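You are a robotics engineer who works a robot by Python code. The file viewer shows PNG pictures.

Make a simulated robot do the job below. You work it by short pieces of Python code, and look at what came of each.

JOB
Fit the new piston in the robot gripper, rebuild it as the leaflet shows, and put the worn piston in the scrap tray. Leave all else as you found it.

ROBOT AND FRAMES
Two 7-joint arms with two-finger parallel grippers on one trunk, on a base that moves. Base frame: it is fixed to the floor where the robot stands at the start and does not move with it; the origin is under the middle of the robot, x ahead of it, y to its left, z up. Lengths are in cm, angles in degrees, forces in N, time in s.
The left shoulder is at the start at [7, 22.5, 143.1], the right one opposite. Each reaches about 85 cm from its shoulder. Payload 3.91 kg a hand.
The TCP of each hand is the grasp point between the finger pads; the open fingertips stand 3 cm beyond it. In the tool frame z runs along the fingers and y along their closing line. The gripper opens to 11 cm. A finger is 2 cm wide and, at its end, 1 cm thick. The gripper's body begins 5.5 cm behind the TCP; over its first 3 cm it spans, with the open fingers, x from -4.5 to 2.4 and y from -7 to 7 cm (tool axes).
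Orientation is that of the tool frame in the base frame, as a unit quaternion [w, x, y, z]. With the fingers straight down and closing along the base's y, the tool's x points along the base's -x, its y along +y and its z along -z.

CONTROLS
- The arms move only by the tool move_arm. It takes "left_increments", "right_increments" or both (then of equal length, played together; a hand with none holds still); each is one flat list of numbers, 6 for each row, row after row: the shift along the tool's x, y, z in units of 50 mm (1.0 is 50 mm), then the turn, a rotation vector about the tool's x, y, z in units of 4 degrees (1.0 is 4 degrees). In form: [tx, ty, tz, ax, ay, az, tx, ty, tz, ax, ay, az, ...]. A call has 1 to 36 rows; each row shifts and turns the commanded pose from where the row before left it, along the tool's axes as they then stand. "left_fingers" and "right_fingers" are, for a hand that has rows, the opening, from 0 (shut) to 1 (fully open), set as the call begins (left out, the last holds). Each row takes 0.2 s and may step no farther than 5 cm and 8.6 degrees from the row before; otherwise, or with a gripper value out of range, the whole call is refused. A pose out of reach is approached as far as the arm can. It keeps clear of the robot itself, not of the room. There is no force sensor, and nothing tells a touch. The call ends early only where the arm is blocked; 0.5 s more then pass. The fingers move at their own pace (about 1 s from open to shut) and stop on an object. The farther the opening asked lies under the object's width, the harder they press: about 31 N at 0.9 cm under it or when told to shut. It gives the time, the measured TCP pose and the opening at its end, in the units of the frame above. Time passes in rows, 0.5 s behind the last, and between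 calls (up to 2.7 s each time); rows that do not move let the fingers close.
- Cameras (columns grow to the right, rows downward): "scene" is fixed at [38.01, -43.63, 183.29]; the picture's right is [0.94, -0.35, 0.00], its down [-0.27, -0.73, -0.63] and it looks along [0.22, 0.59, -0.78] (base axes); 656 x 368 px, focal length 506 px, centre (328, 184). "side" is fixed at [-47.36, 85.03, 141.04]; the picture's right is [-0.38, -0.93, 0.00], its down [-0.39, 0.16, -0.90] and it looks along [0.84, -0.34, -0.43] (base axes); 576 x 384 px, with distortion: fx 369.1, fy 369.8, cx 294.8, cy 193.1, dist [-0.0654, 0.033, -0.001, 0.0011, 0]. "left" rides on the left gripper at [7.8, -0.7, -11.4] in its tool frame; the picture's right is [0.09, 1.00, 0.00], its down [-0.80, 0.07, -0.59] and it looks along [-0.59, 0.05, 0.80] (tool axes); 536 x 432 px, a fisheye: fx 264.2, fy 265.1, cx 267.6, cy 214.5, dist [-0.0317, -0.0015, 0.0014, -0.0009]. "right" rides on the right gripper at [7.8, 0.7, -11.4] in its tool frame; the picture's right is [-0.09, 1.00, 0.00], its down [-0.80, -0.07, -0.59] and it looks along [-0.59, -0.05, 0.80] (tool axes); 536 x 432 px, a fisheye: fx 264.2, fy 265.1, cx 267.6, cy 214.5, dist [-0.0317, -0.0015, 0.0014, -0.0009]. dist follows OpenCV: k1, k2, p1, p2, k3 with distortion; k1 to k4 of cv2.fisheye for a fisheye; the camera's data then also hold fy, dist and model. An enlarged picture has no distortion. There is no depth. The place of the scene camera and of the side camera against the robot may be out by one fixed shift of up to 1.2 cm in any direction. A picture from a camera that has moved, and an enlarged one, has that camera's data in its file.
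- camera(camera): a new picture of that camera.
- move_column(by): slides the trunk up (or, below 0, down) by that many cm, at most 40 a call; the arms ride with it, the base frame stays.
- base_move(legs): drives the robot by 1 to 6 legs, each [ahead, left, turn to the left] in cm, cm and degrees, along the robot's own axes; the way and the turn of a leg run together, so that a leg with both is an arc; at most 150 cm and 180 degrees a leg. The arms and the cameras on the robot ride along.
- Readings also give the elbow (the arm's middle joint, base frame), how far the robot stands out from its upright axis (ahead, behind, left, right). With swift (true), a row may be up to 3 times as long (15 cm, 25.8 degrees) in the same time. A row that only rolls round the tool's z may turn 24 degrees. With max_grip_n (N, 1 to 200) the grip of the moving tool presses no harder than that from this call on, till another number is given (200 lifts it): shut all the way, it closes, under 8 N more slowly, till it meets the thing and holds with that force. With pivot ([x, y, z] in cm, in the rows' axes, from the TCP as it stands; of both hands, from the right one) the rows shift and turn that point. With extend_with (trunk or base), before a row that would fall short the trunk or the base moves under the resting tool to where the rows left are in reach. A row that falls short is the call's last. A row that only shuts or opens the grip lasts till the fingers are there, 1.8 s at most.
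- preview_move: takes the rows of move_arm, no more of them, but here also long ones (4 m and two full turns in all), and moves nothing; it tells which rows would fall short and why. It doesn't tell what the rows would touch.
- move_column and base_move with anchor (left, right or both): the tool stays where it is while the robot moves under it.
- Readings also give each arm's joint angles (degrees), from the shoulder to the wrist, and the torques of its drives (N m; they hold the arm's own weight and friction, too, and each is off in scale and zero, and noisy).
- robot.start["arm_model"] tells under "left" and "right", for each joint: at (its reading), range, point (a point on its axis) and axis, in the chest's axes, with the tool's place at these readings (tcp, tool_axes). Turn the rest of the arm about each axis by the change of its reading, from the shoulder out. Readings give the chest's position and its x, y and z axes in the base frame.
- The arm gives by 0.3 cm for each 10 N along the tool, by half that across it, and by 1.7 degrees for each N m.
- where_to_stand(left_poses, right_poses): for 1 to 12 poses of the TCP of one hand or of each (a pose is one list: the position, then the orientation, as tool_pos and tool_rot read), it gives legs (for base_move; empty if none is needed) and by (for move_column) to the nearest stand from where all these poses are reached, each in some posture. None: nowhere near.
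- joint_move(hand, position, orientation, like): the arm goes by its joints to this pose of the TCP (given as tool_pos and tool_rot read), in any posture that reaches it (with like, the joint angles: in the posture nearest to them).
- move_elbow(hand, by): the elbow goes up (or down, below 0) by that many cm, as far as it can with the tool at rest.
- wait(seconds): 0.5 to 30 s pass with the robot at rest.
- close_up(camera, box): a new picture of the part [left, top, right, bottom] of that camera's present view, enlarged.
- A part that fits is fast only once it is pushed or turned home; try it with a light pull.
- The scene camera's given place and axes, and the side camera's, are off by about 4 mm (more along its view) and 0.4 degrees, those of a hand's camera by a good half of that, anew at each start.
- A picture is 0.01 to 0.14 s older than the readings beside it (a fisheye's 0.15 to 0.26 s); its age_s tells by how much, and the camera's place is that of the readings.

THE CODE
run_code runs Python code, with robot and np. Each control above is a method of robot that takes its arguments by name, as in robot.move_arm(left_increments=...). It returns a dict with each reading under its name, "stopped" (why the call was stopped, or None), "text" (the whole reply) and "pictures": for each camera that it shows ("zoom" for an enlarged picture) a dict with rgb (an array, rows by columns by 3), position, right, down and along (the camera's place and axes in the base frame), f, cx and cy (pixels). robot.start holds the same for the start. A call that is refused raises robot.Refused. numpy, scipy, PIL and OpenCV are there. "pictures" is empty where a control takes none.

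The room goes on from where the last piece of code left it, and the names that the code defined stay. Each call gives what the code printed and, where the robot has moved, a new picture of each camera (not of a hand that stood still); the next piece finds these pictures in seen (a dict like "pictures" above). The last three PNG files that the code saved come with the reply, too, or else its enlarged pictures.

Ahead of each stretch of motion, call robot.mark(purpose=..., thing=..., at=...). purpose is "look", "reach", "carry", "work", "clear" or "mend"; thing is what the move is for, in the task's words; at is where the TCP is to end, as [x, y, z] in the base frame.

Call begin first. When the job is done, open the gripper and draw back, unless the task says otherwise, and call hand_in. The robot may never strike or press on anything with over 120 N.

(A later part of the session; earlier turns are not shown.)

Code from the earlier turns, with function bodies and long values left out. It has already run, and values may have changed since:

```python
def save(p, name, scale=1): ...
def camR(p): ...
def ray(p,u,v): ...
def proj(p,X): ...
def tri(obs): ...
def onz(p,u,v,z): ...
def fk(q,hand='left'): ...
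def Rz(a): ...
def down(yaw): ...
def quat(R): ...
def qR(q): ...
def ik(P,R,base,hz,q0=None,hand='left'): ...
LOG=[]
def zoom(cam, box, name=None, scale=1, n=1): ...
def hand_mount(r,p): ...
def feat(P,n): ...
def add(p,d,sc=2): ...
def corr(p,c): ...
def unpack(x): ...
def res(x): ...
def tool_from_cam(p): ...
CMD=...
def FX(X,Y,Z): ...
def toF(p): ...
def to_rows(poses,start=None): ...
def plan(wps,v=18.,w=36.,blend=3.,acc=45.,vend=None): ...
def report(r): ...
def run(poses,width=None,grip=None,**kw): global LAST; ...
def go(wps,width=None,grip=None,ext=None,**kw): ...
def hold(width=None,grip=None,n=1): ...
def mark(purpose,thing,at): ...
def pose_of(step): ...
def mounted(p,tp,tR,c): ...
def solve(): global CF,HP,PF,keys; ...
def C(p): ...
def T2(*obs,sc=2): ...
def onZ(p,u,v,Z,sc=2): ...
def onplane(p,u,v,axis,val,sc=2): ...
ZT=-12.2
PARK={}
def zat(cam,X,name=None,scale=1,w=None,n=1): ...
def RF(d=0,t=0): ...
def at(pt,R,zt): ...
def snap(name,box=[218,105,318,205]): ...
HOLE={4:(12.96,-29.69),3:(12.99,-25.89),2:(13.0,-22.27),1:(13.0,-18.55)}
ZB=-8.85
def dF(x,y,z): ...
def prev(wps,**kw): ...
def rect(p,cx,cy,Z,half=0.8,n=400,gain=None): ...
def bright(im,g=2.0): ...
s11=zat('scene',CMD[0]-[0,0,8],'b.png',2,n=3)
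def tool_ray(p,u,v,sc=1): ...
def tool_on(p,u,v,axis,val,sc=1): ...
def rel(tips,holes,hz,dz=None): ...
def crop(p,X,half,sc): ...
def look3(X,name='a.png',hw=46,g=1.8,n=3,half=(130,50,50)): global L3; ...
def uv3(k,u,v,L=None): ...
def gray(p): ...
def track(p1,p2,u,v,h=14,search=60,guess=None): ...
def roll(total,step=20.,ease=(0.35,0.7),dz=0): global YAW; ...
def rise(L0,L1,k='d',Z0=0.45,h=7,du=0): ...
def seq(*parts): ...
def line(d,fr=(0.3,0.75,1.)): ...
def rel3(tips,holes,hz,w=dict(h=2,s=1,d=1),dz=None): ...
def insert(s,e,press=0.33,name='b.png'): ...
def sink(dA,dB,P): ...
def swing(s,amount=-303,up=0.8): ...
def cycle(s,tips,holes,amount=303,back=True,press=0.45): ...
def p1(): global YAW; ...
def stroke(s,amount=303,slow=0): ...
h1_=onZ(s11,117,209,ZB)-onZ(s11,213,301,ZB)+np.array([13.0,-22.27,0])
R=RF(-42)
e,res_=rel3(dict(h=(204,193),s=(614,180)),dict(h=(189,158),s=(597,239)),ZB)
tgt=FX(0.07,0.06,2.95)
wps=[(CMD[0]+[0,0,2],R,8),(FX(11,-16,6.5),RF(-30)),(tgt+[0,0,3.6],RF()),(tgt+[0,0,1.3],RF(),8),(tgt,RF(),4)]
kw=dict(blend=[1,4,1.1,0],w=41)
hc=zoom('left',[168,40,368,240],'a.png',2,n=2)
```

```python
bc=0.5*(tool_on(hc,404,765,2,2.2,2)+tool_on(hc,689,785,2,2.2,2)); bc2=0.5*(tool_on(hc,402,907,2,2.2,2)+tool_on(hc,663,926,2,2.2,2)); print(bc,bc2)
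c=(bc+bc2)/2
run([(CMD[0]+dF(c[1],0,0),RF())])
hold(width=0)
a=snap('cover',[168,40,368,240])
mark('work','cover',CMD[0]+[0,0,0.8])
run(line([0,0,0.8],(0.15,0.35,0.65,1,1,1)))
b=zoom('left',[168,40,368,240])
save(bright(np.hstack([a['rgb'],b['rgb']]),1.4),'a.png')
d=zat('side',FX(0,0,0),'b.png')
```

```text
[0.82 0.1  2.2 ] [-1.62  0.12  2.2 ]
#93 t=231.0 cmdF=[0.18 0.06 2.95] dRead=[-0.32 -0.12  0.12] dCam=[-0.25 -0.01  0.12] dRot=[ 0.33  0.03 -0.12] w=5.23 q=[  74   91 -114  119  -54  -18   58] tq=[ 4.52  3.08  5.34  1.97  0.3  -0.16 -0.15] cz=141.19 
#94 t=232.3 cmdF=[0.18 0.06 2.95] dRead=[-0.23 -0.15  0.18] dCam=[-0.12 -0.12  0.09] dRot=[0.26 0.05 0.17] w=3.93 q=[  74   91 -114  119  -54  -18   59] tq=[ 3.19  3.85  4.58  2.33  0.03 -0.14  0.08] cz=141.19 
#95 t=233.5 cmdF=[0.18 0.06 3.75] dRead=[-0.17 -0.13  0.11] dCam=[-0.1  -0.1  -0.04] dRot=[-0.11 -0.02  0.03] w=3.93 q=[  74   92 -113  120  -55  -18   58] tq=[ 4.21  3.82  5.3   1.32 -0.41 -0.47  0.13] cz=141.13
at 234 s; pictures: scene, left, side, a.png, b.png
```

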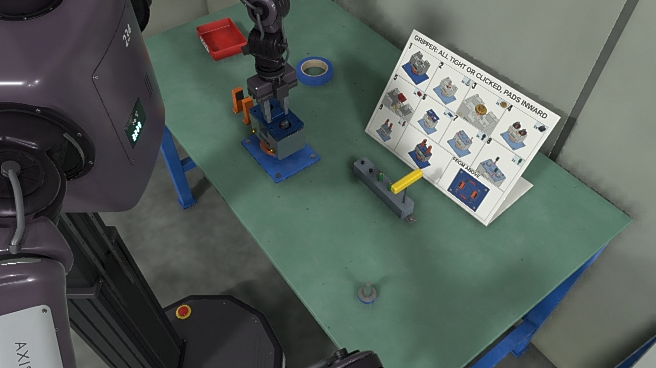

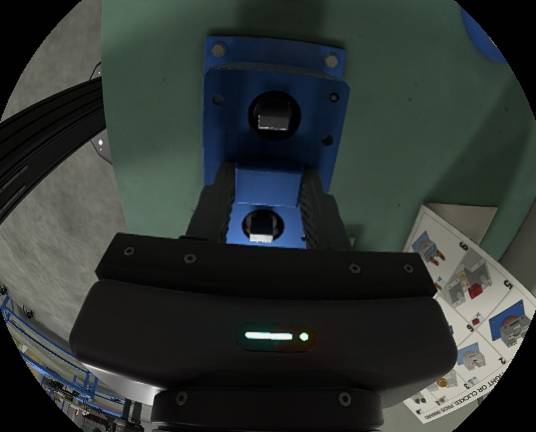

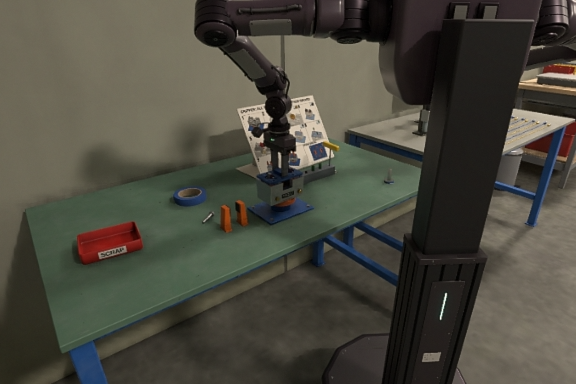

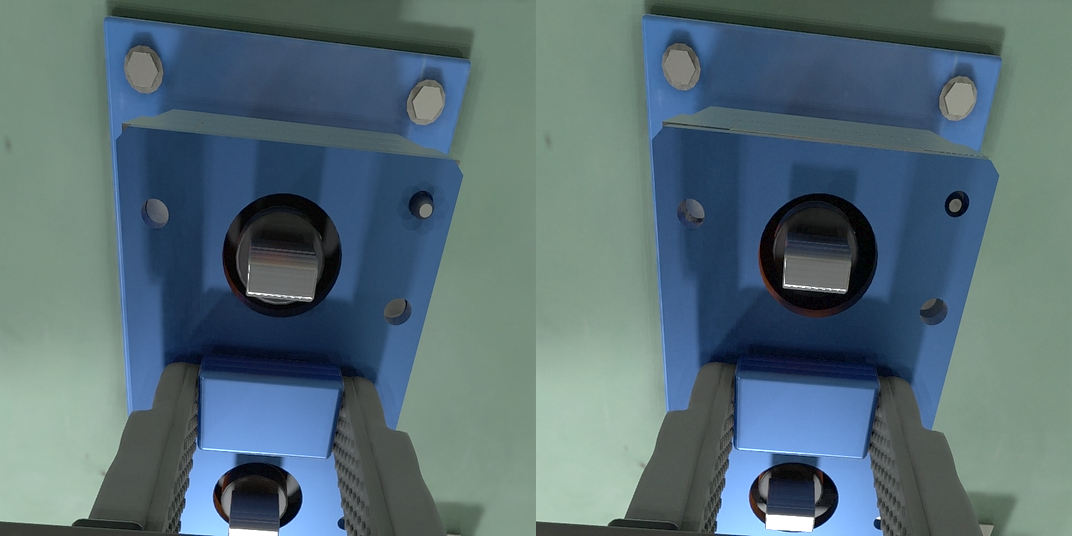

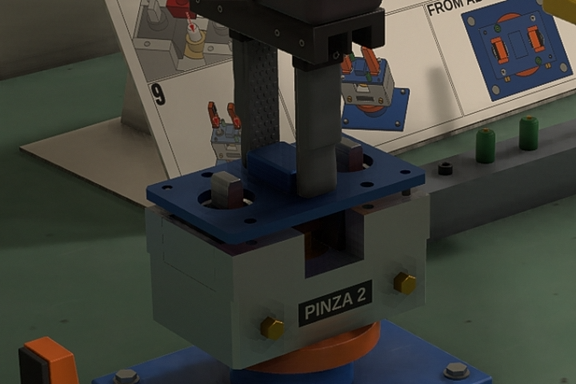

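```python
tgt=FX(-3,-23,-8.72)
wps=[(CMD[0]+[0,0,1.6],RF(),4),(FX(0.18,0.06,7.4),RF(),10),(FX(-2,-21.5,7.4),RF(),15),(tgt+[0,0,2],RF(),15),(tgt,RF(),3)]
kw=dict(blend=[0,.7,4,.5])
assert prev(wps,**kw)
mark('carry','cover',tgt)
run(plan(wps,**kw)+[(tgt,RF())])
PARK['cover']=(CMD[0].copy(),CMD[1].copy())
d=zat('side',FX(-3,-23,-10),'c.png')
sI=zat('scene',FX(0,0,-1),'a.png',2,n=3)
dI=zat('side',FX(0,0,-1),'b.png',2,n=3)
```

```text
every row is in reach
#96 t=238.0 cmdF=[ -3.   -23.    -8.72] dRead=[-0.2  -0.17  0.27] dCam=[-0.21 -0.23  0.2 ] dRot=[0.19 0.01 0.11] w=3.93 q=[  65   38 -114   90  -50  -19   86] tq=[12.04  1.98  5.11  2.56 -0.15 -0.18  0.  ] cz=141.06
at 238 s; pictures: scene, left, side, c.png, a.png, b.png
```

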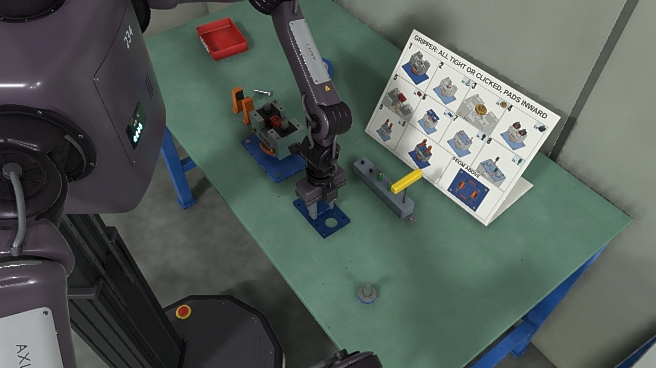

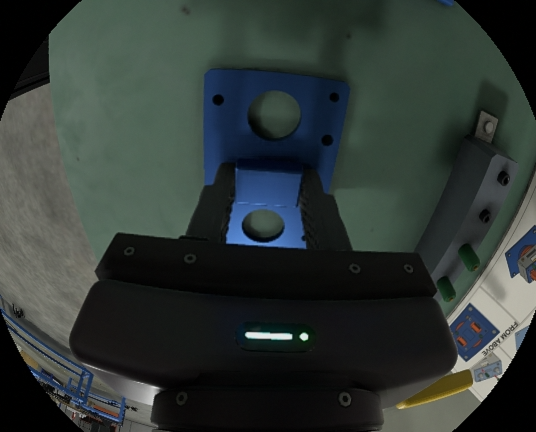

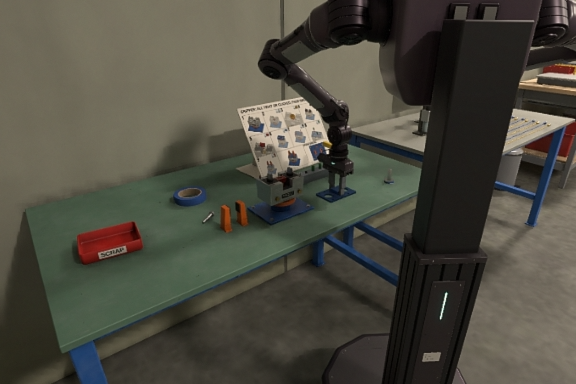

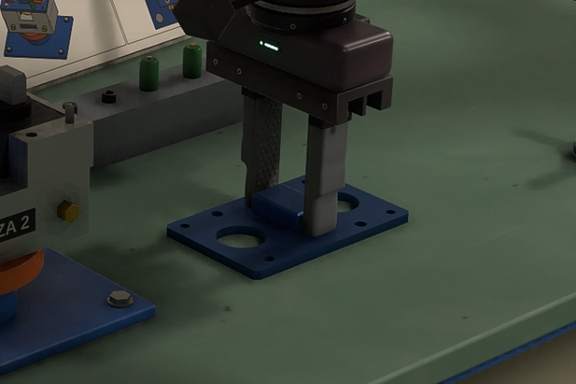

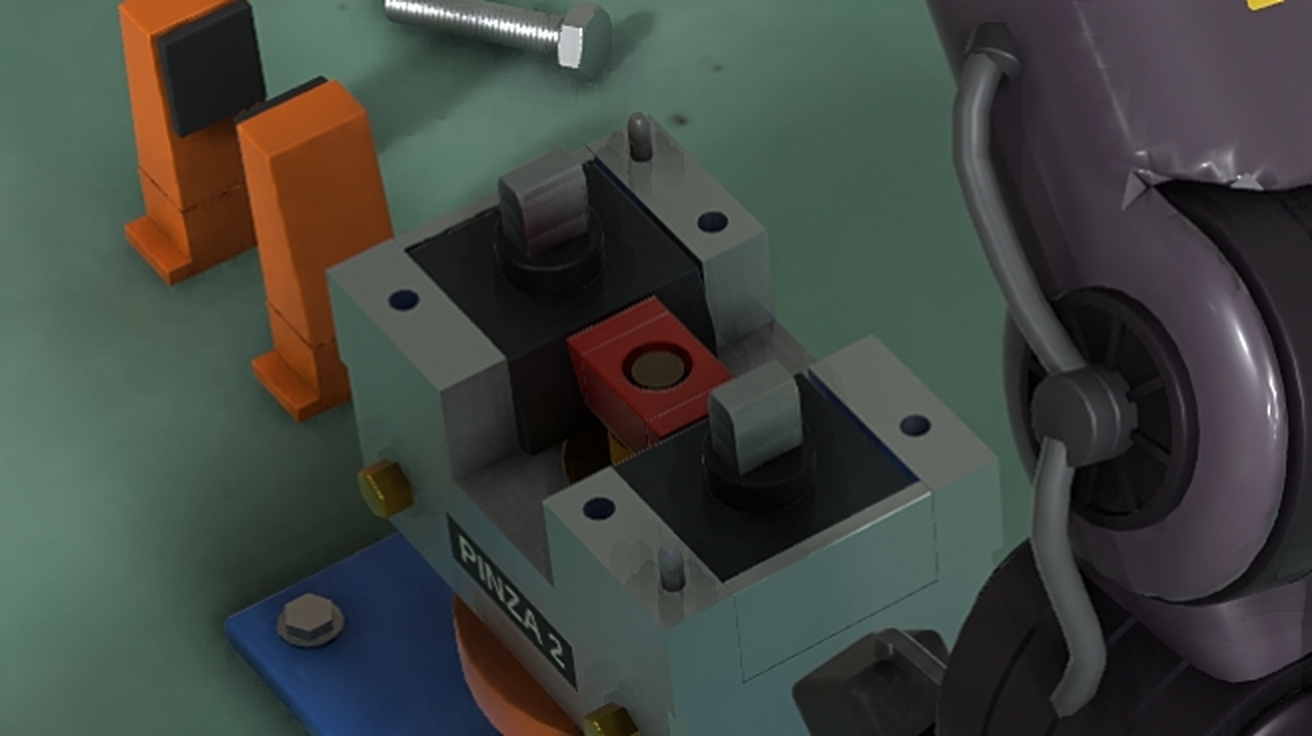

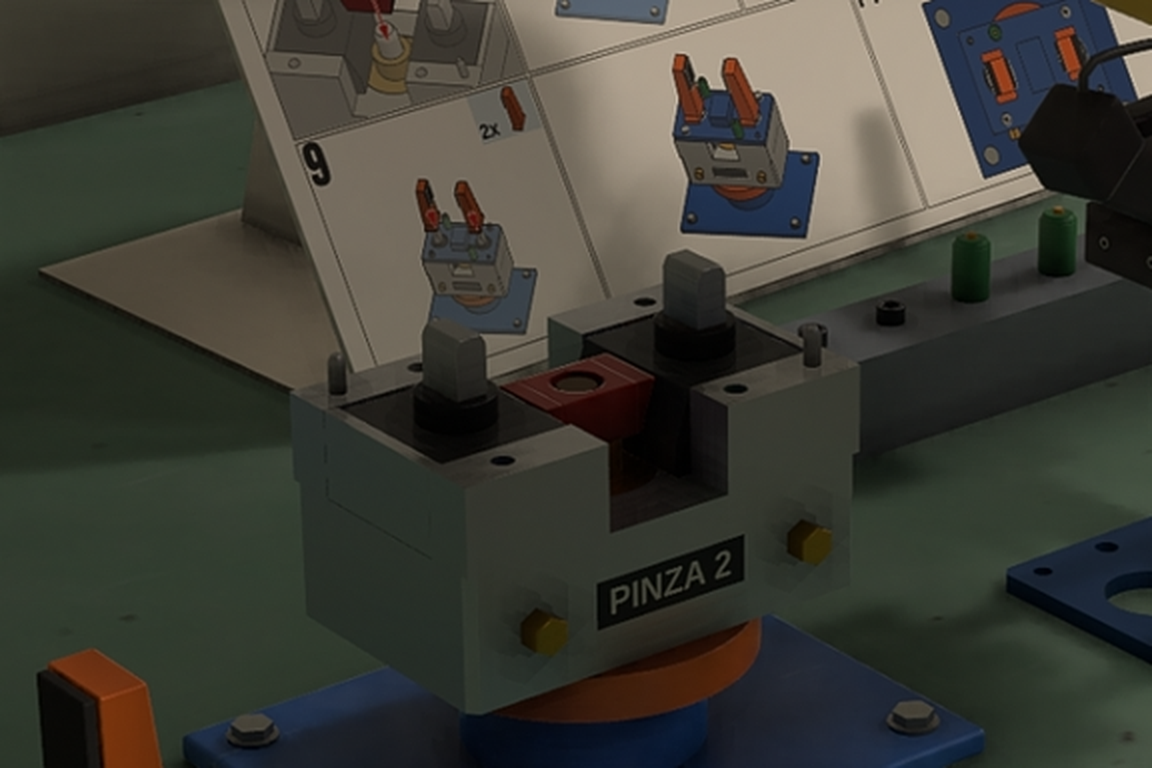

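```python
for n,a,b in [('wedge A',(567,339),(558,405)),('wedge C',(659,433),(654,376)),('wedge D',(655,296),(501,388)),('rod',(657,370),(577,383)),('wall A',(443,391),(609,443)),('wall C',(543,499),(728,405)),('floor A',(458,484),(611,532)),('holeA',(403,300),(502,460)),('hole sensC',(598,508),(735,388)),('holeB',(915,425),(645,302)),('jawL A',(406,251),(444,463))]:
    print(n,*T2((sI,*a),(dI,*b)))
print('postL top',onZ(sI,543,172,1.85),onplane(dI,454,330,0,0),'postR',onZ(sI,752,381,1.85),onplane(dI,694,260,0,0))
for n,a in dict(jawL_in=(508,361),jawL_in2=(700,268),jawL_out=(590,160),jawR_out=(724,582),jawR_out2=(920,482),jawR_in=(612,467),jawR_in2=(806,372)).items(): print(n,onZ(sI,*a,-0.7))
print('wedge bottom',onplane(sI,587,412,0,-1.1),onplane(dI,640,432,0,-1.1),'jaw bottom',onplane(sI,526,454,0,-2.4),onplane(sI,520,410,0,-2.4))
print('cover park corner',onZ(d,257,272,ZT+0.5,1),onplane(d,257,279,1,-16.5,1))
```

```text
wedge A [-1.24  1.59 -0.58] [0.06, 0.06]
wedge C [-1.12 -1.78 -0.71] [0.02, 0.02]
wedge D [ 1.09  1.79 -0.81] [0.05, 0.05]
rod [-0.02 -0.01 -0.84] [0.02, 0.02]
wall A [-4.06  1.96 -0.67] [0.01, 0.01]
wall C [-4.11 -2.   -0.64] [0.0, 0.0]
floor A [-4.05  1.9  -3.3 ] [0.03, 0.03]
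holeA [-3.26  4.83 -0.65] [0.01, 0.01]
hole sensC [-3.32 -2.87 -0.65] [0.01, 0.01]
holeB [ 3.25 -4.81 -0.68] [0.02, 0.02]
jawL A [-2.42  6.09 -0.67] [0.0, 0.0]
postL top [-0.05  3.92  1.85] [0.   3.98 1.76] postR [-0.03 -3.95  1.85] [ 0.   -4.08  1.76]
jawL_in [-2.47  1.95 -0.7 ]
jawL_in2 [ 2.32  1.89 -0.7 ]
jawL_out [ 2.3   6.17 -0.7 ]
jawR_out [-2.41 -6.17 -0.7 ]
jawR_out2 [ 2.41 -6.21 -0.7 ]
jawR_in [-2.43 -2.01 -0.7 ]
jawR_in2 [ 2.35 -2.1  -0.7 ]
wedge bottom [-1.1   1.32 -2.5 ] [-1.1  -1.31 -2.27] jaw bottom [-2.4   1.85 -3.39] [-2.4   1.84 -2.09]
cover park corner [ -7.31 -16.51 -11.7 ] [ -7.34 -16.5  -12.14]
at 238 s; pictures: none, as the robot has not moved
```

```python
mark('clear','cover',CMD[0]+[0,0,3])
hold(width=5.2)
tgt=FX(0.15,0.1,0.7)
wps=[(CMD[0]+[0,0,2.5],RF(),10),(FX(-2,-20,7.5),RF()),(FX(0.15,0.1,7.0),RF()),(FX(0.15,0.1,3.3),RF(),8)]
kw=dict(blend=[0,4,1.5])
assert prev(wps,**kw)
mark('reach','red wedge',tgt)
run(plan(wps,**kw)+[(wps[-1][0],RF())]*2)
hw_=zoom('left',[178,40,358,220],'a.png',2,n=2)
```

```text
#97 t=238.8 cmdF=[ -3.   -23.    -8.72] dRead=[-0.23 -0.16  0.25] dCam=[-0.25 -0.22  0.18] dRot=[0.21 0.03 0.1 ] w=5.25 q=[  65   38 -114   90  -50  -19   86] tq=[11.42  2.54  4.7   1.96  0.21 -0.24  0.03] cz=141.05 
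every row is in reach
#98 t=242.5 cmdF=[0.15 0.1  3.3 ] dRead=[-0.2  -0.01  0.17] dCam=[-0.06  0.09  0.11] dRot=[0.2  0.11 0.08] w=5.24 q=[  75   92 -114  120  -55  -18   59] tq=[ 4.31  4.14  4.97  2.81 -0.05 -0.09 -0.01] cz=140.86
at 243 s; pictures: scene, left, side, a.png
```

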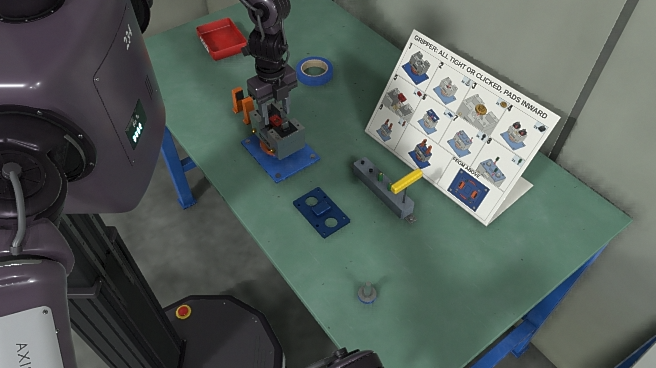

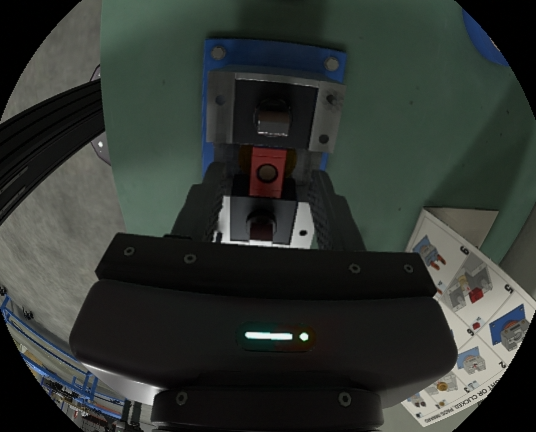

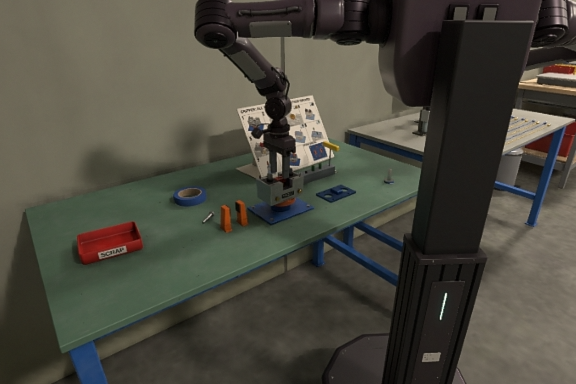

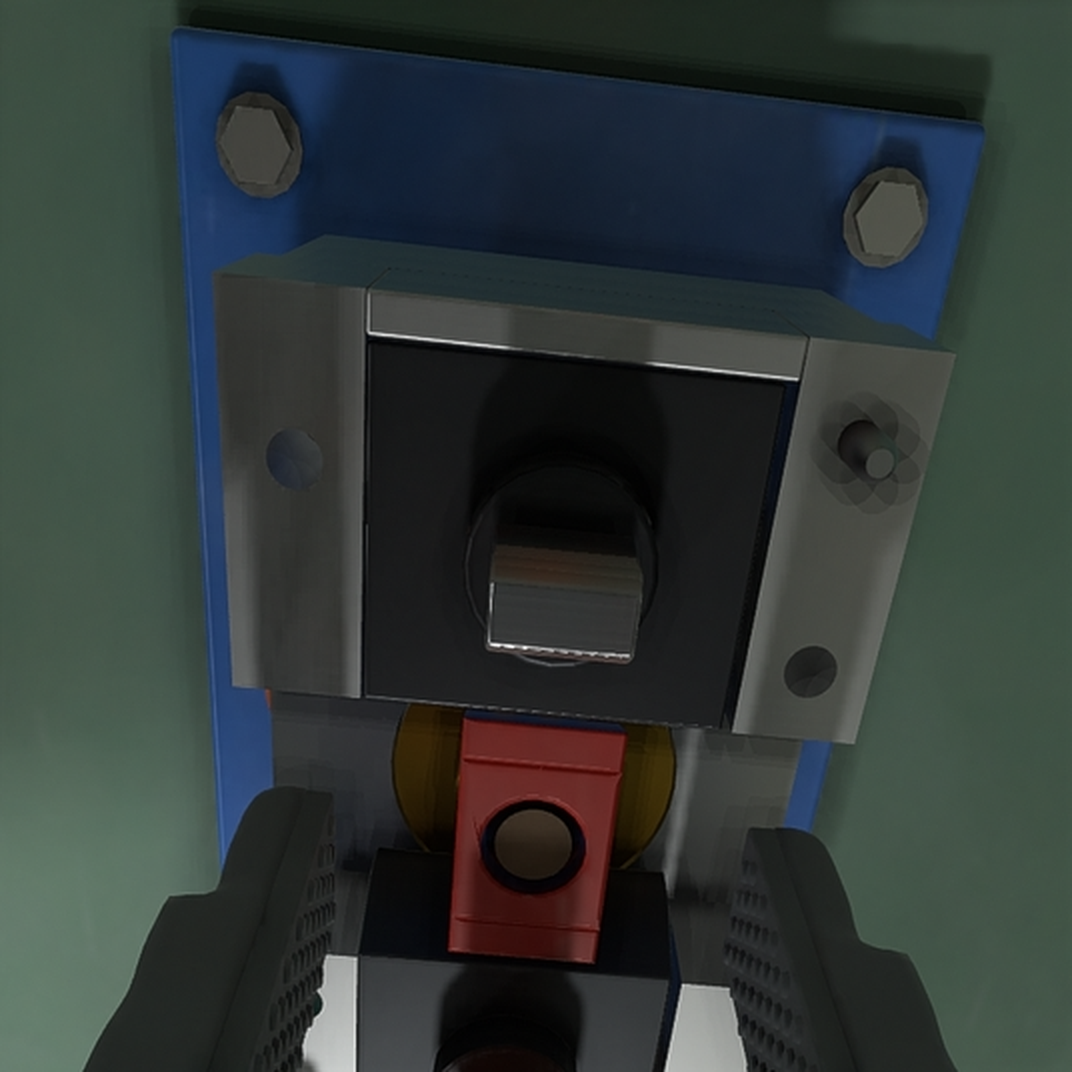

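```python
pt=tool_on(hw_,533,846,2,4.27,2); print(pt)
tgt=CMD[0]+dF(pt[1],pt[0],-2.6)
mark('reach','red wedge',tgt)
go([(tgt,RF())],v=5,width=3.6)
hold(width=0)
a=snap('wedge',[208,120,328,240])
mark('work','red wedge',CMD[0]+[0,0,0.7])
run(line([0,0,0.7],(0.15,0.35,0.65,1,1,1)))
b=zoom('left',[208,120,328,240])
save(bright(np.hstack([a['rgb'],b['rgb']]),1.4),'a.png')
```

```text
[-0.25 -0.02  4.27]
#99 t=243.7 cmdF=[ 0.13 -0.15  0.7 ] dRead=[-0.33 -0.07  0.09] dCam=[-0.13  0.02  0.02] dRot=[0.33 0.21 0.19] w=3.62 q=[  72   88 -116  116  -50  -18   58] tq=[ 3.62  3.81  4.81  2.43  0.03 -0.21 -0.11] cz=140.86 
#100 t=244.4 cmdF=[ 0.13 -0.15  0.7 ] dRead=[-0.31 -0.06  0.07] dCam=[-0.07 -0.07  0.05] dRot=[0.05 0.05 0.15] w=2.3 q=[  72   88 -116  116  -50  -18   58] tq=[ 4.68  4.06  4.69  2.83  0.27 -0.13 -0.11] cz=140.86 
#101 t=245.7 cmdF=[ 0.13 -0.15  1.4 ] dRead=[-0.2  -0.1   0.01] dCam=[-0.04 -0.17  0.05] dRot=[0.07 0.05 0.05] w=2.17 q=[  73   89 -115  117  -51  -18   58] tq=[ 4.63  4.45  4.97  2.08  0.01 -0.13 -0.02] cz=140.86
at 246 s; pictures: scene, left, side, a.png
```

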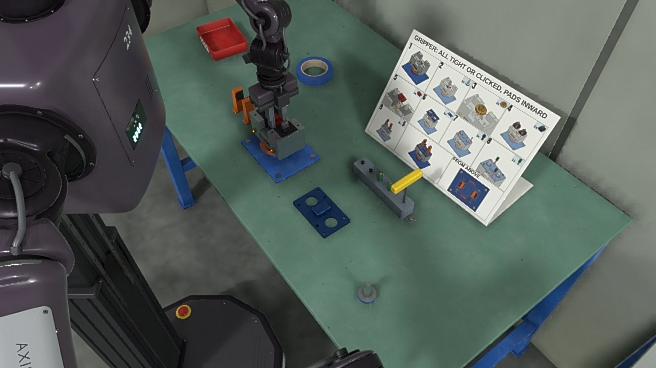

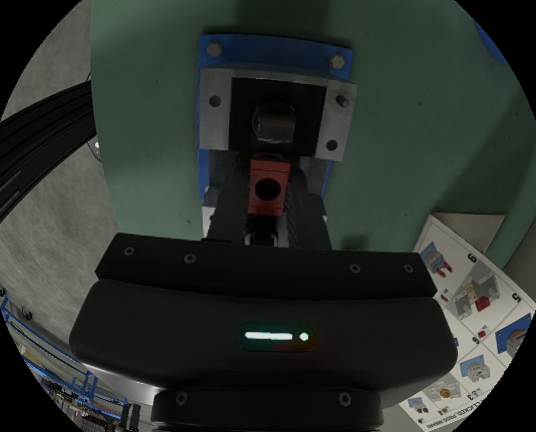

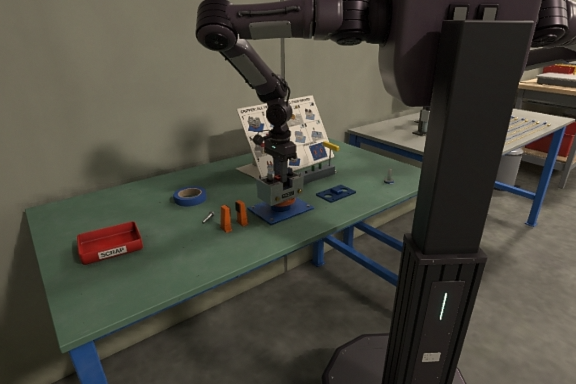

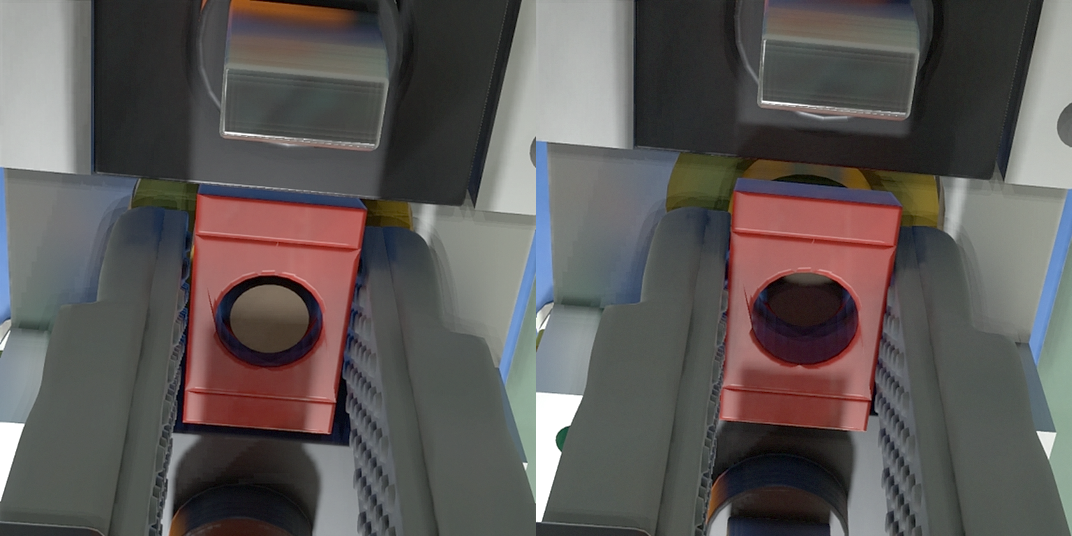

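```python
tgt=FX(6,-19.5,-9.15)
wps=[(CMD[0]+[0,0,1.4],RF(),4),(FX(0.13,-0.15,6.4),RF(),12),(FX(5.5,-18.5,6.4),RF()),(tgt+[0,0,2],RF()),(tgt,RF(),3)]
kw=dict(blend=[0,.8,4,.5])
assert prev(wps,**kw)
mark('carry','red wedge',tgt)
run(plan(wps,**kw)+[(tgt,RF())])
PARK['wedge']=(CMD[0].copy(),CMD[1].copy())
im=look3(FX(6,-19.5,ZT+0.8),half=(250,70,70),hw=90,g=1.4)
sJ=zat('scene',FX(0,0,-1),'b.png',2,n=3)
```

```text
every row is in reach
#102 t=249.8 cmdF=[  6.   -19.5   -9.15] dRead=[-0.36 -0.11  0.2 ] dCam=[-0.22 -0.1   0.11] dRot=[ 0.08 -0.09  0.06] w=2.17 q=[  67   42 -114   79  -47  -10   74] tq=[13.93  3.39  5.34  1.48 -0.12 -0.07  0.02] cz=141.0
at 250 s; pictures: scene, left, side, a.png, b.png
```

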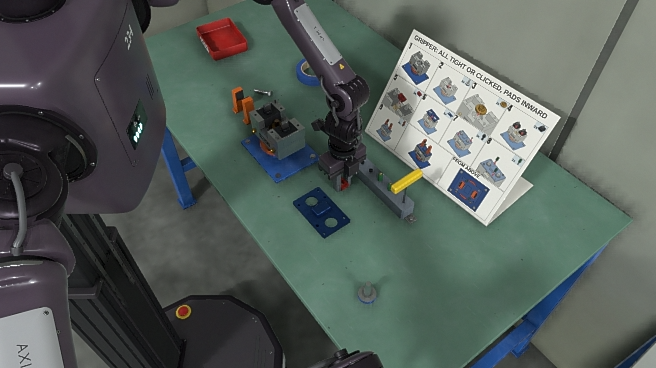

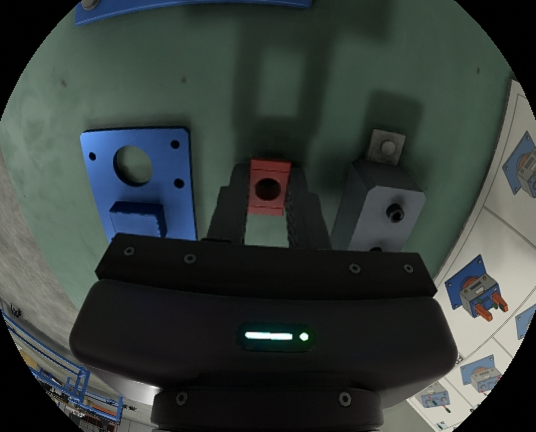

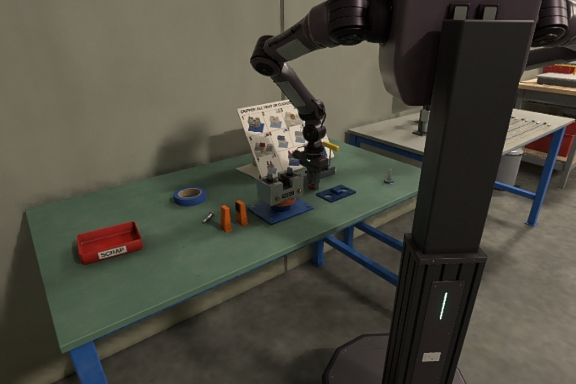

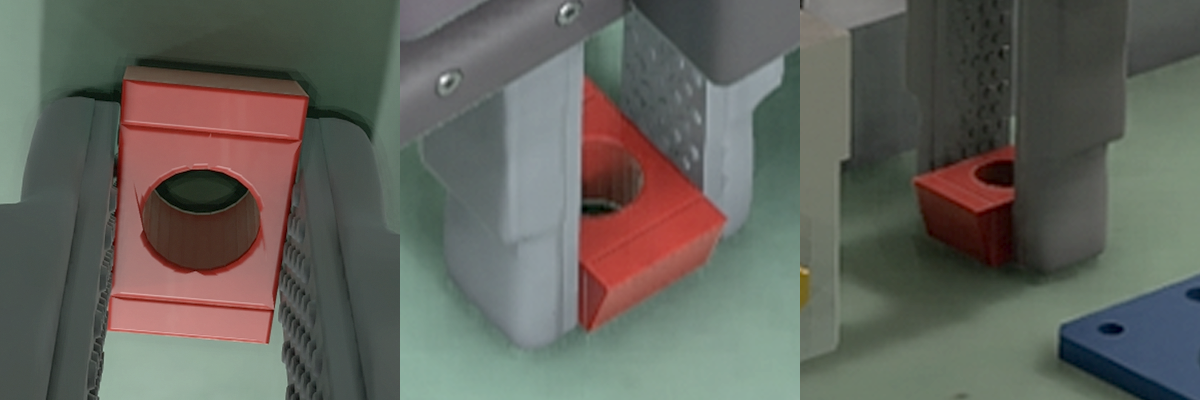

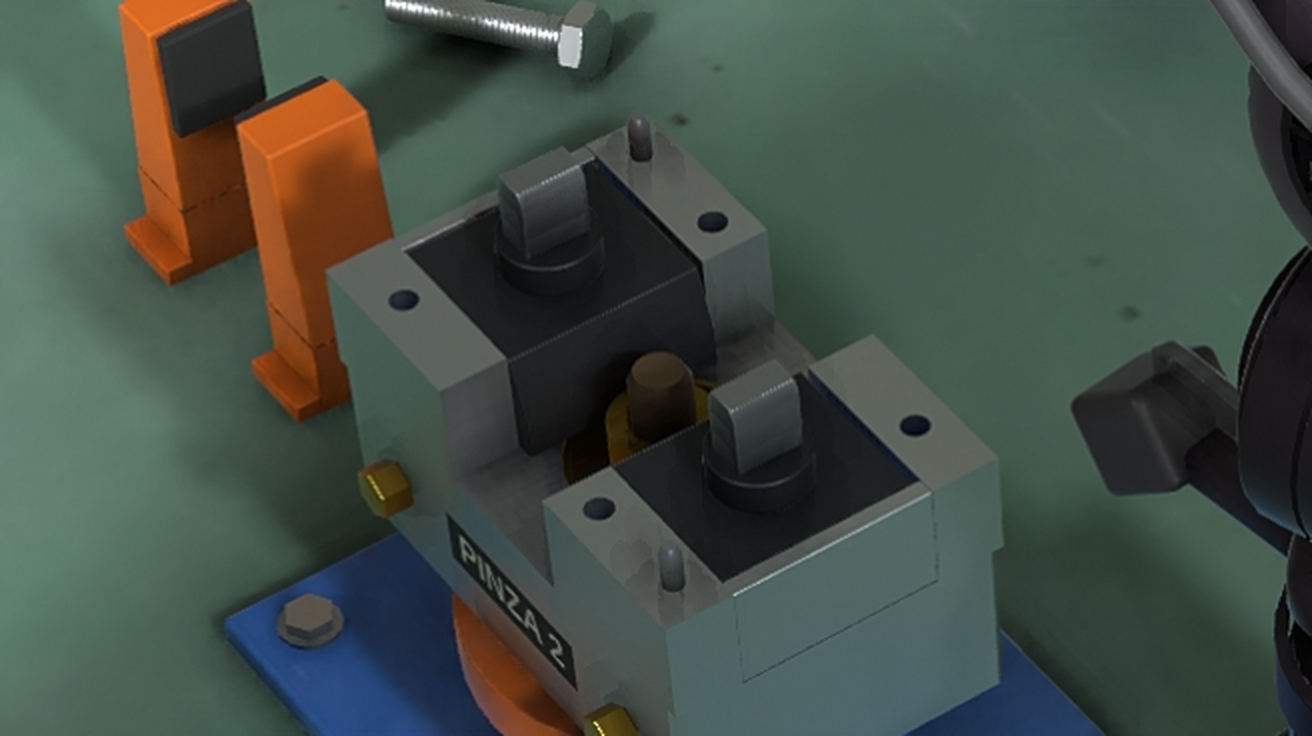

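```python
mark('clear','red wedge',CMD[0]+[0,0,3])
hold(width=3.4)
tgt=FX(0.13,-4.1,3.3)
wps=[(CMD[0]+[0,0,2.5],RF(),10),(FX(5,-17,7.3),RF()),(tgt+[0,0,3.5],RF()),(tgt+[0,0,1.5],RF(),8),(tgt,RF(),4)]
kw=dict(blend=[0,4,1.2,0])
assert prev(wps,**kw)
mark('reach','right jaw',tgt)
run(plan(wps,**kw)+[(tgt,RF())]*2)
hj=zoom('left',[178,70,358,250],'a.png',2,n=2)
```

```text
#103 t=250.5 cmdF=[  6.   -19.5   -9.15] dRead=[-0.32 -0.06  0.15] dCam=[-0.2  -0.06  0.05] dRot=[ 0.13 -0.06  0.06] w=3.36 q=[  66   42 -114   79  -47  -10   74] tq=[13.94  3.43  5.3   1.34 -0.05 -0.05 -0.07] cz=141.0 
every row is in reach
#104 t=254.0 cmdF=[ 0.13 -4.1   3.3 ] dRead=[-0.2  -0.    0.28] dCam=[-0.27 -0.19  0.11] dRot=[ 0.08 -0.02  0.06] w=3.36 q=[  76   84 -114  119  -56  -19   67] tq=[ 4.82  2.99  5.05  2.19  0.12 -0.11 -0.07] cz=141.14
at 254 s; pictures: scene, left, side, a.png
```

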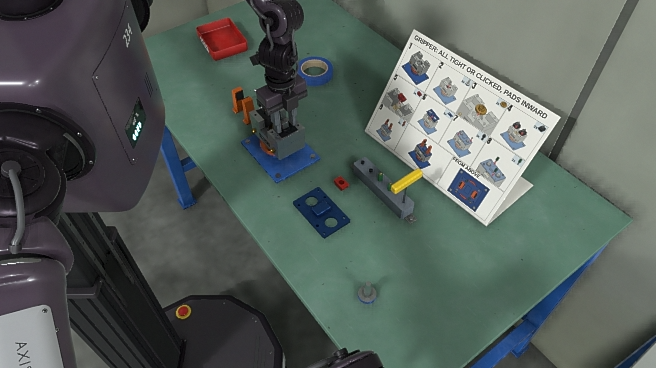

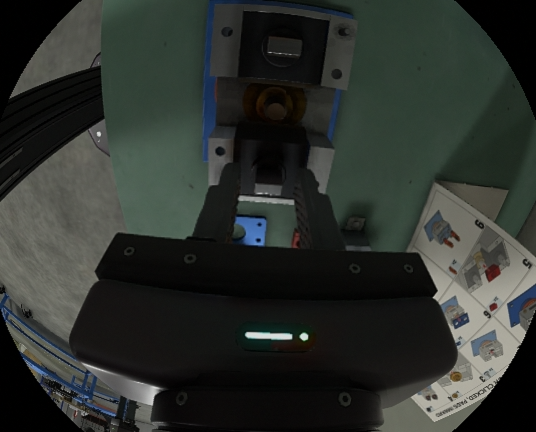

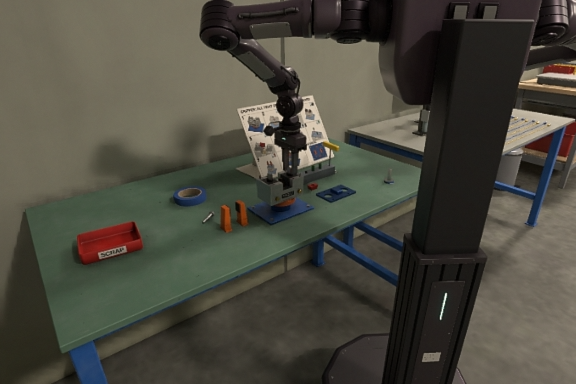

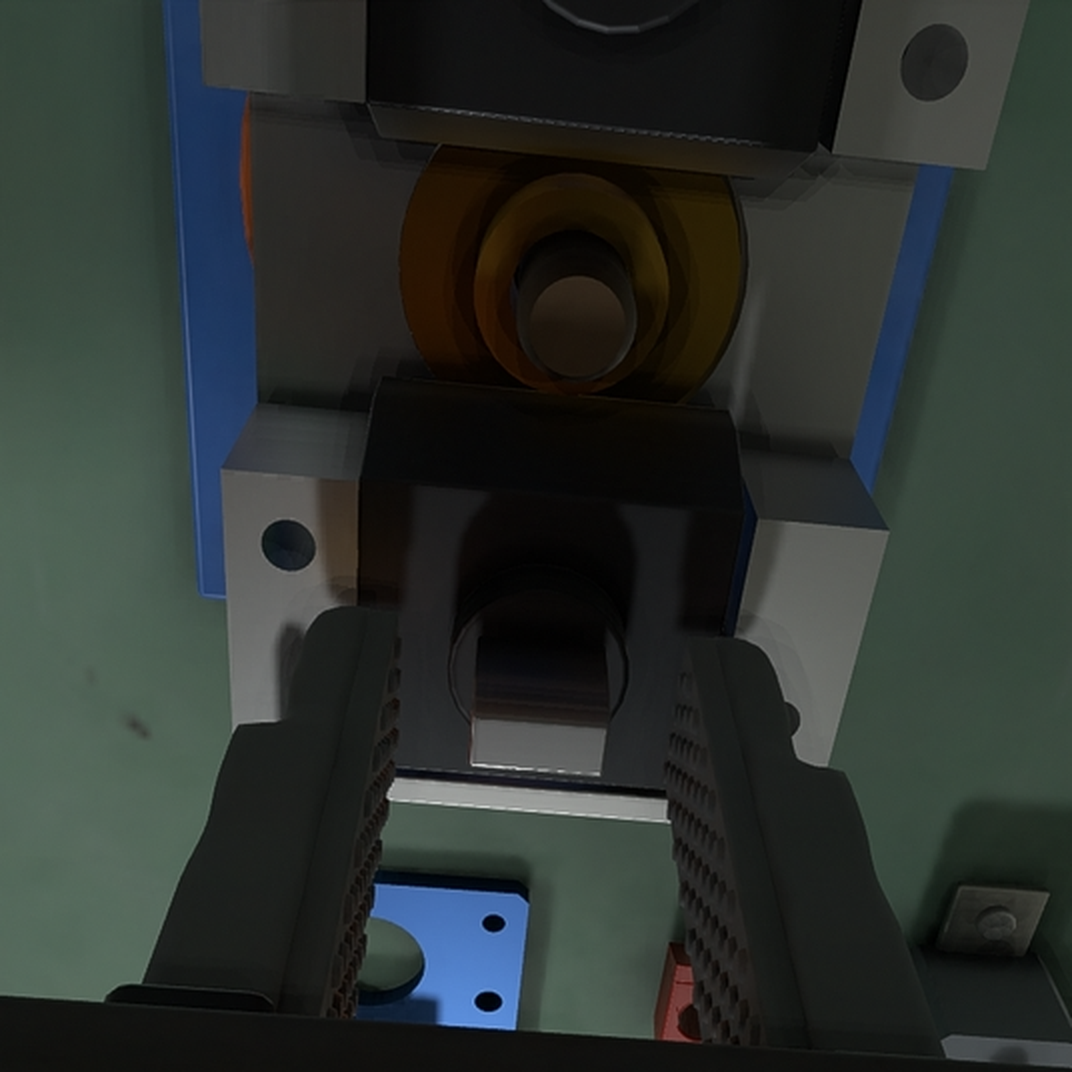

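```python
pt=tool_on(hj,538,743,2,1.68,2); print(pt)
run([(CMD[0]+dF(pt[1],0,0),RF())])
hold(width=0)
a=snap('jawR',[188,100,348,260])
mark('work','right jaw',CMD[0]+[0,0,0.8])
run(line([0,0,0.8],(0.15,0.35,0.65,1,1,1)))
b=zoom('left',[188,100,348,260])
save(bright(np.hstack([a['rgb'],b['rgb']]),1.6),'a.png')
s=zat('scene',FX(0,0,-1),'b.png')
```

```text
[0.06 0.02 1.68]
#105 t=254.3 cmdF=[ 0.15 -4.1   3.3 ] dRead=[-0.24  0.    0.28] dCam=[-0.3  -0.19  0.1 ] dRot=[ 0.08 -0.02  0.05] w=3.36 q=[  76   84 -114  119  -56  -19   67] tq=[ 5.13  2.96  5.43  2.34 -0.02 -0.06  0.01] cz=141.14 
#106 t=255.1 cmdF=[ 0.15 -4.1   3.3 ] dRead=[-0.26 -0.19  0.14] dCam=[-0.17 -0.25  0.19] dRot=[0.13 0.06 0.18] w=1.52 q=[  76   84 -114  119  -57  -19   67] tq=[ 5.97  3.12  5.44  2.93 -0.02 -0.14  0.02] cz=141.14 
#107 t=256.4 cmdF=[ 0.15 -4.1   4.1 ] dRead=[-0.27 -0.03  0.14] dCam=[-0.18 -0.11  0.19] dRot=[0.11 0.05 0.12] w=1.52 q=[  77   85 -113  120  -58  -18   67] tq=[ 6.54  3.26  6.77  3.22 -0.12  0.02  0.03] cz=141.14
at 256 s; pictures: scene, left, side, a.png, b.png
```

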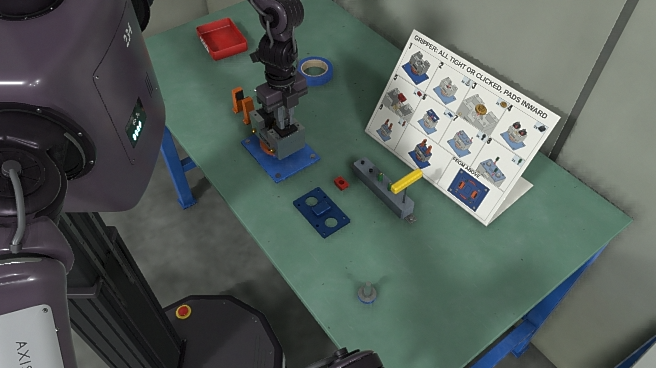

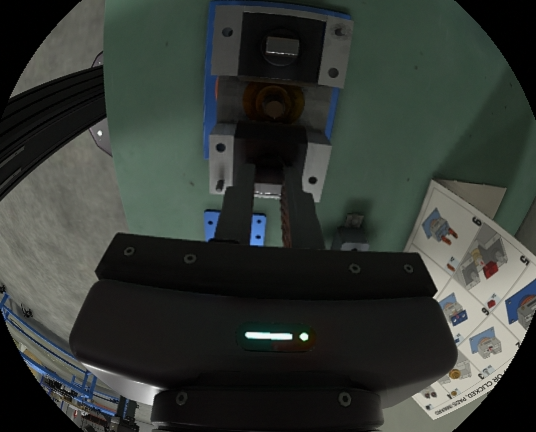

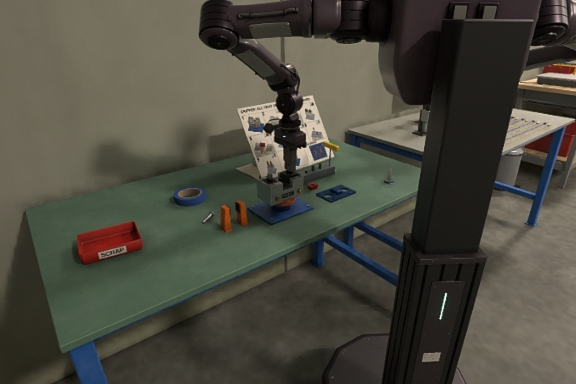

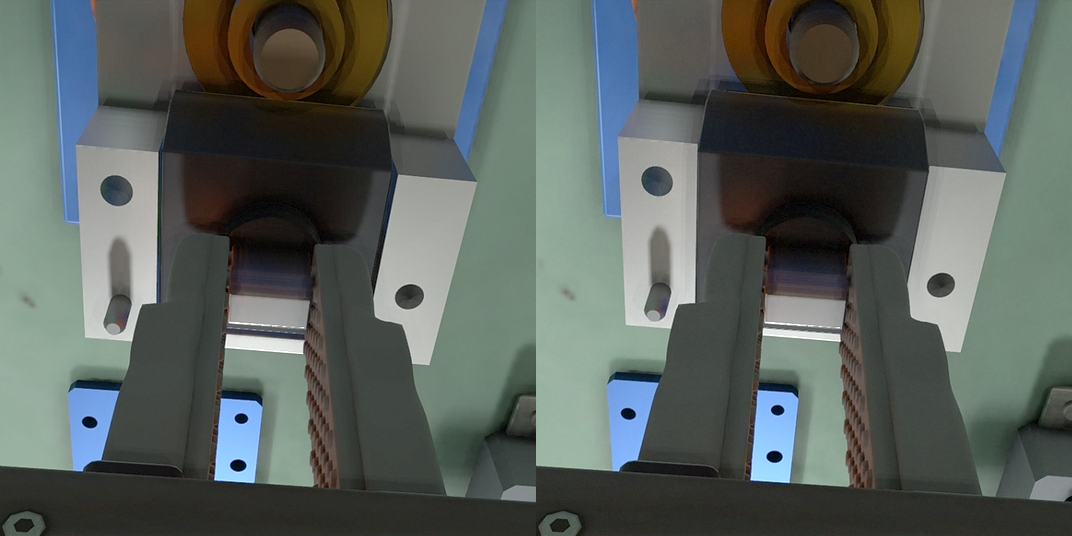

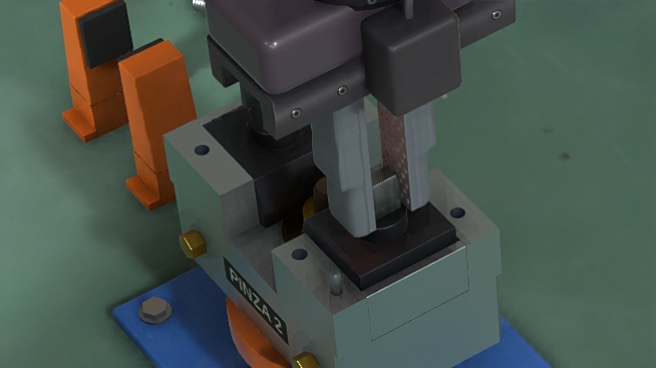

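```python
tgt=FX(6,-26,-5.68)
wps=[(CMD[0]+[0,0,2.1],RF(),4),(FX(0.15,-4.1,8.3),RF(),10),(FX(5.7,-25,8.3),RF()),(tgt+[0,0,2.5],RF()),(tgt,RF(),3)]
kw=dict(blend=[0,.8,4,.5])
assert prev(wps,**kw)
mark('carry','right jaw',tgt)
run(plan(wps,**kw)+[(tgt,RF())])
PARK['jawR']=(CMD[0].copy(),CMD[1].copy())
im=look3(FX(6,-26,ZT+2),half=(250,90,90),hw=110,g=1.4)
sJ=zat('scene',FX(0,0,-1),'b.png',1,n=3)
```

```text
every row is in reach
#108 t=260.7 cmdF=[  6.   -26.    -5.68] dRead=[-0.09 -0.07  0.14] dCam=[-0.21 -0.1   0.13] dRot=[0.14 0.02 0.04] w=1.52 q=[  71   35 -113   77  -54   -8   79] tq=[16.7   1.32  6.71  0.63  0.06  0.03 -0.1 ] cz=141.0
at 261 s; pictures: scene, left, side, a.png, b.png
```

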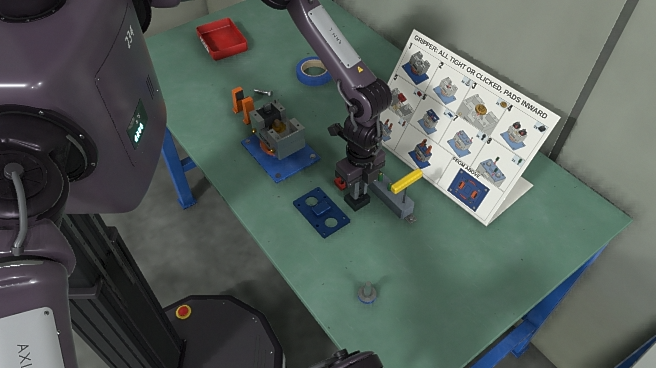

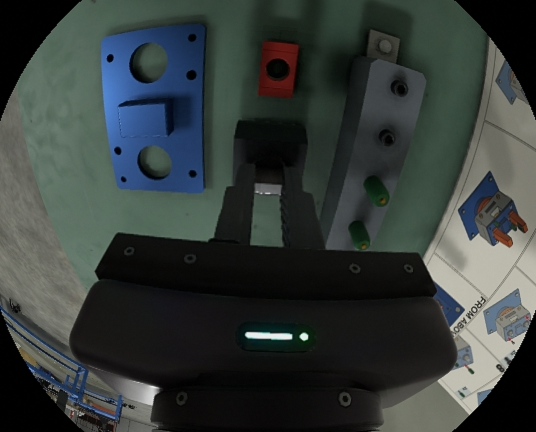

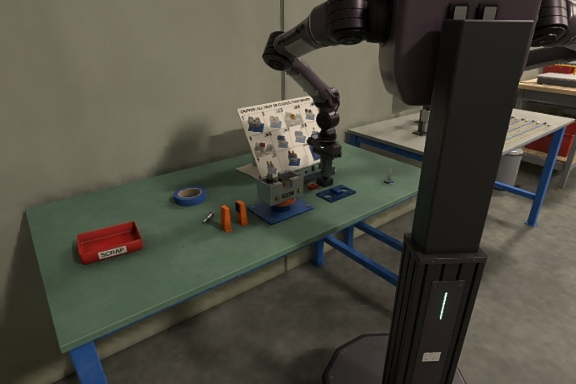

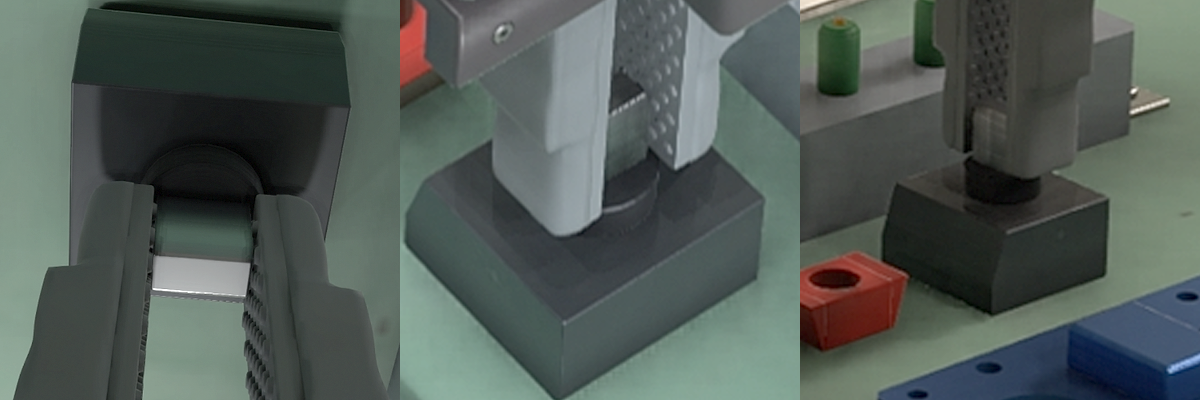

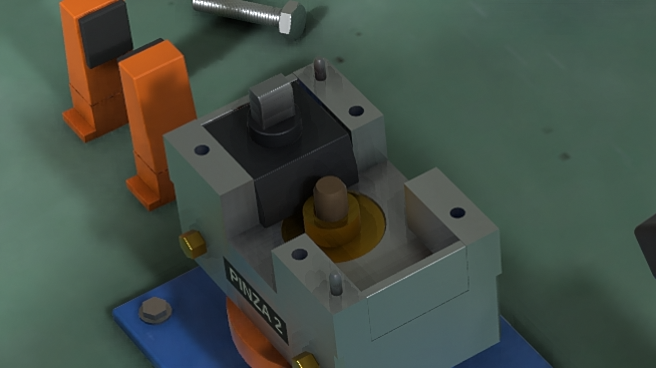

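```python
ft=T2((L3['s'],*uv3('s',560,398)),(L3['d'],*uv3('d',1105,277)),sc=1); print(ft)
gap=ft[0][2]-(-12.3)
if gap>0.12:
    run(line([0,0,-gap],(0.6,1))); PARK['jawR']=(CMD[0].copy(),CMD[1].copy())
mark('clear','right jaw',CMD[0]+[0,0,3])
hold(width=3.2)
tgt=FX(0.12,4.1,3.3)
wps=[(CMD[0]+[0,0,2.5],RF(),10),(FX(5,-21,7.3),RF()),(tgt+[0,0,3.7],RF()),(tgt+[0,0,1.5],RF(),8),(tgt,RF(),4)]
kw=dict(blend=[0,4,1.2,0])
assert prev(wps,**kw)
mark('reach','left jaw',tgt)
run(plan(wps,**kw)+[(tgt,RF())]*2)
hj=zoom('left',[188,100,348,260],n=2); save(bright(hj['rgb'],1.6),'a.png')
```

```text
(array([  3.57, -27.95, -12.32]), [0.06, 0.06])
#109 t=262.0 cmdF=[  6.   -26.    -5.68] dRead=[-0.26 -0.21 -0.  ] dCam=[-0.15 -0.11  0.  ] dRot=[0.2  0.13 0.11] w=3.17 q=[  71   34 -112   76  -54   -8   79] tq=[14.75  1.35  6.03  0.99  0.04 -0.02 -0.06] cz=140.95 
every row is in reach
#110 t=266.8 cmdF=[0.12 4.1  3.3 ] dRead=[-0.16 -0.11  0.2 ] dCam=[-0.1  -0.11  0.26] dRot=[ 0.2  -0.    0.08] w=3.17 q=[  77   99 -117  119  -54  -16   51] tq=[ 2.93  3.89  5.1   2.24 -0.04 -0.1   0.06] cz=140.76
at 267 s; pictures: scene, left, side, a.png
```

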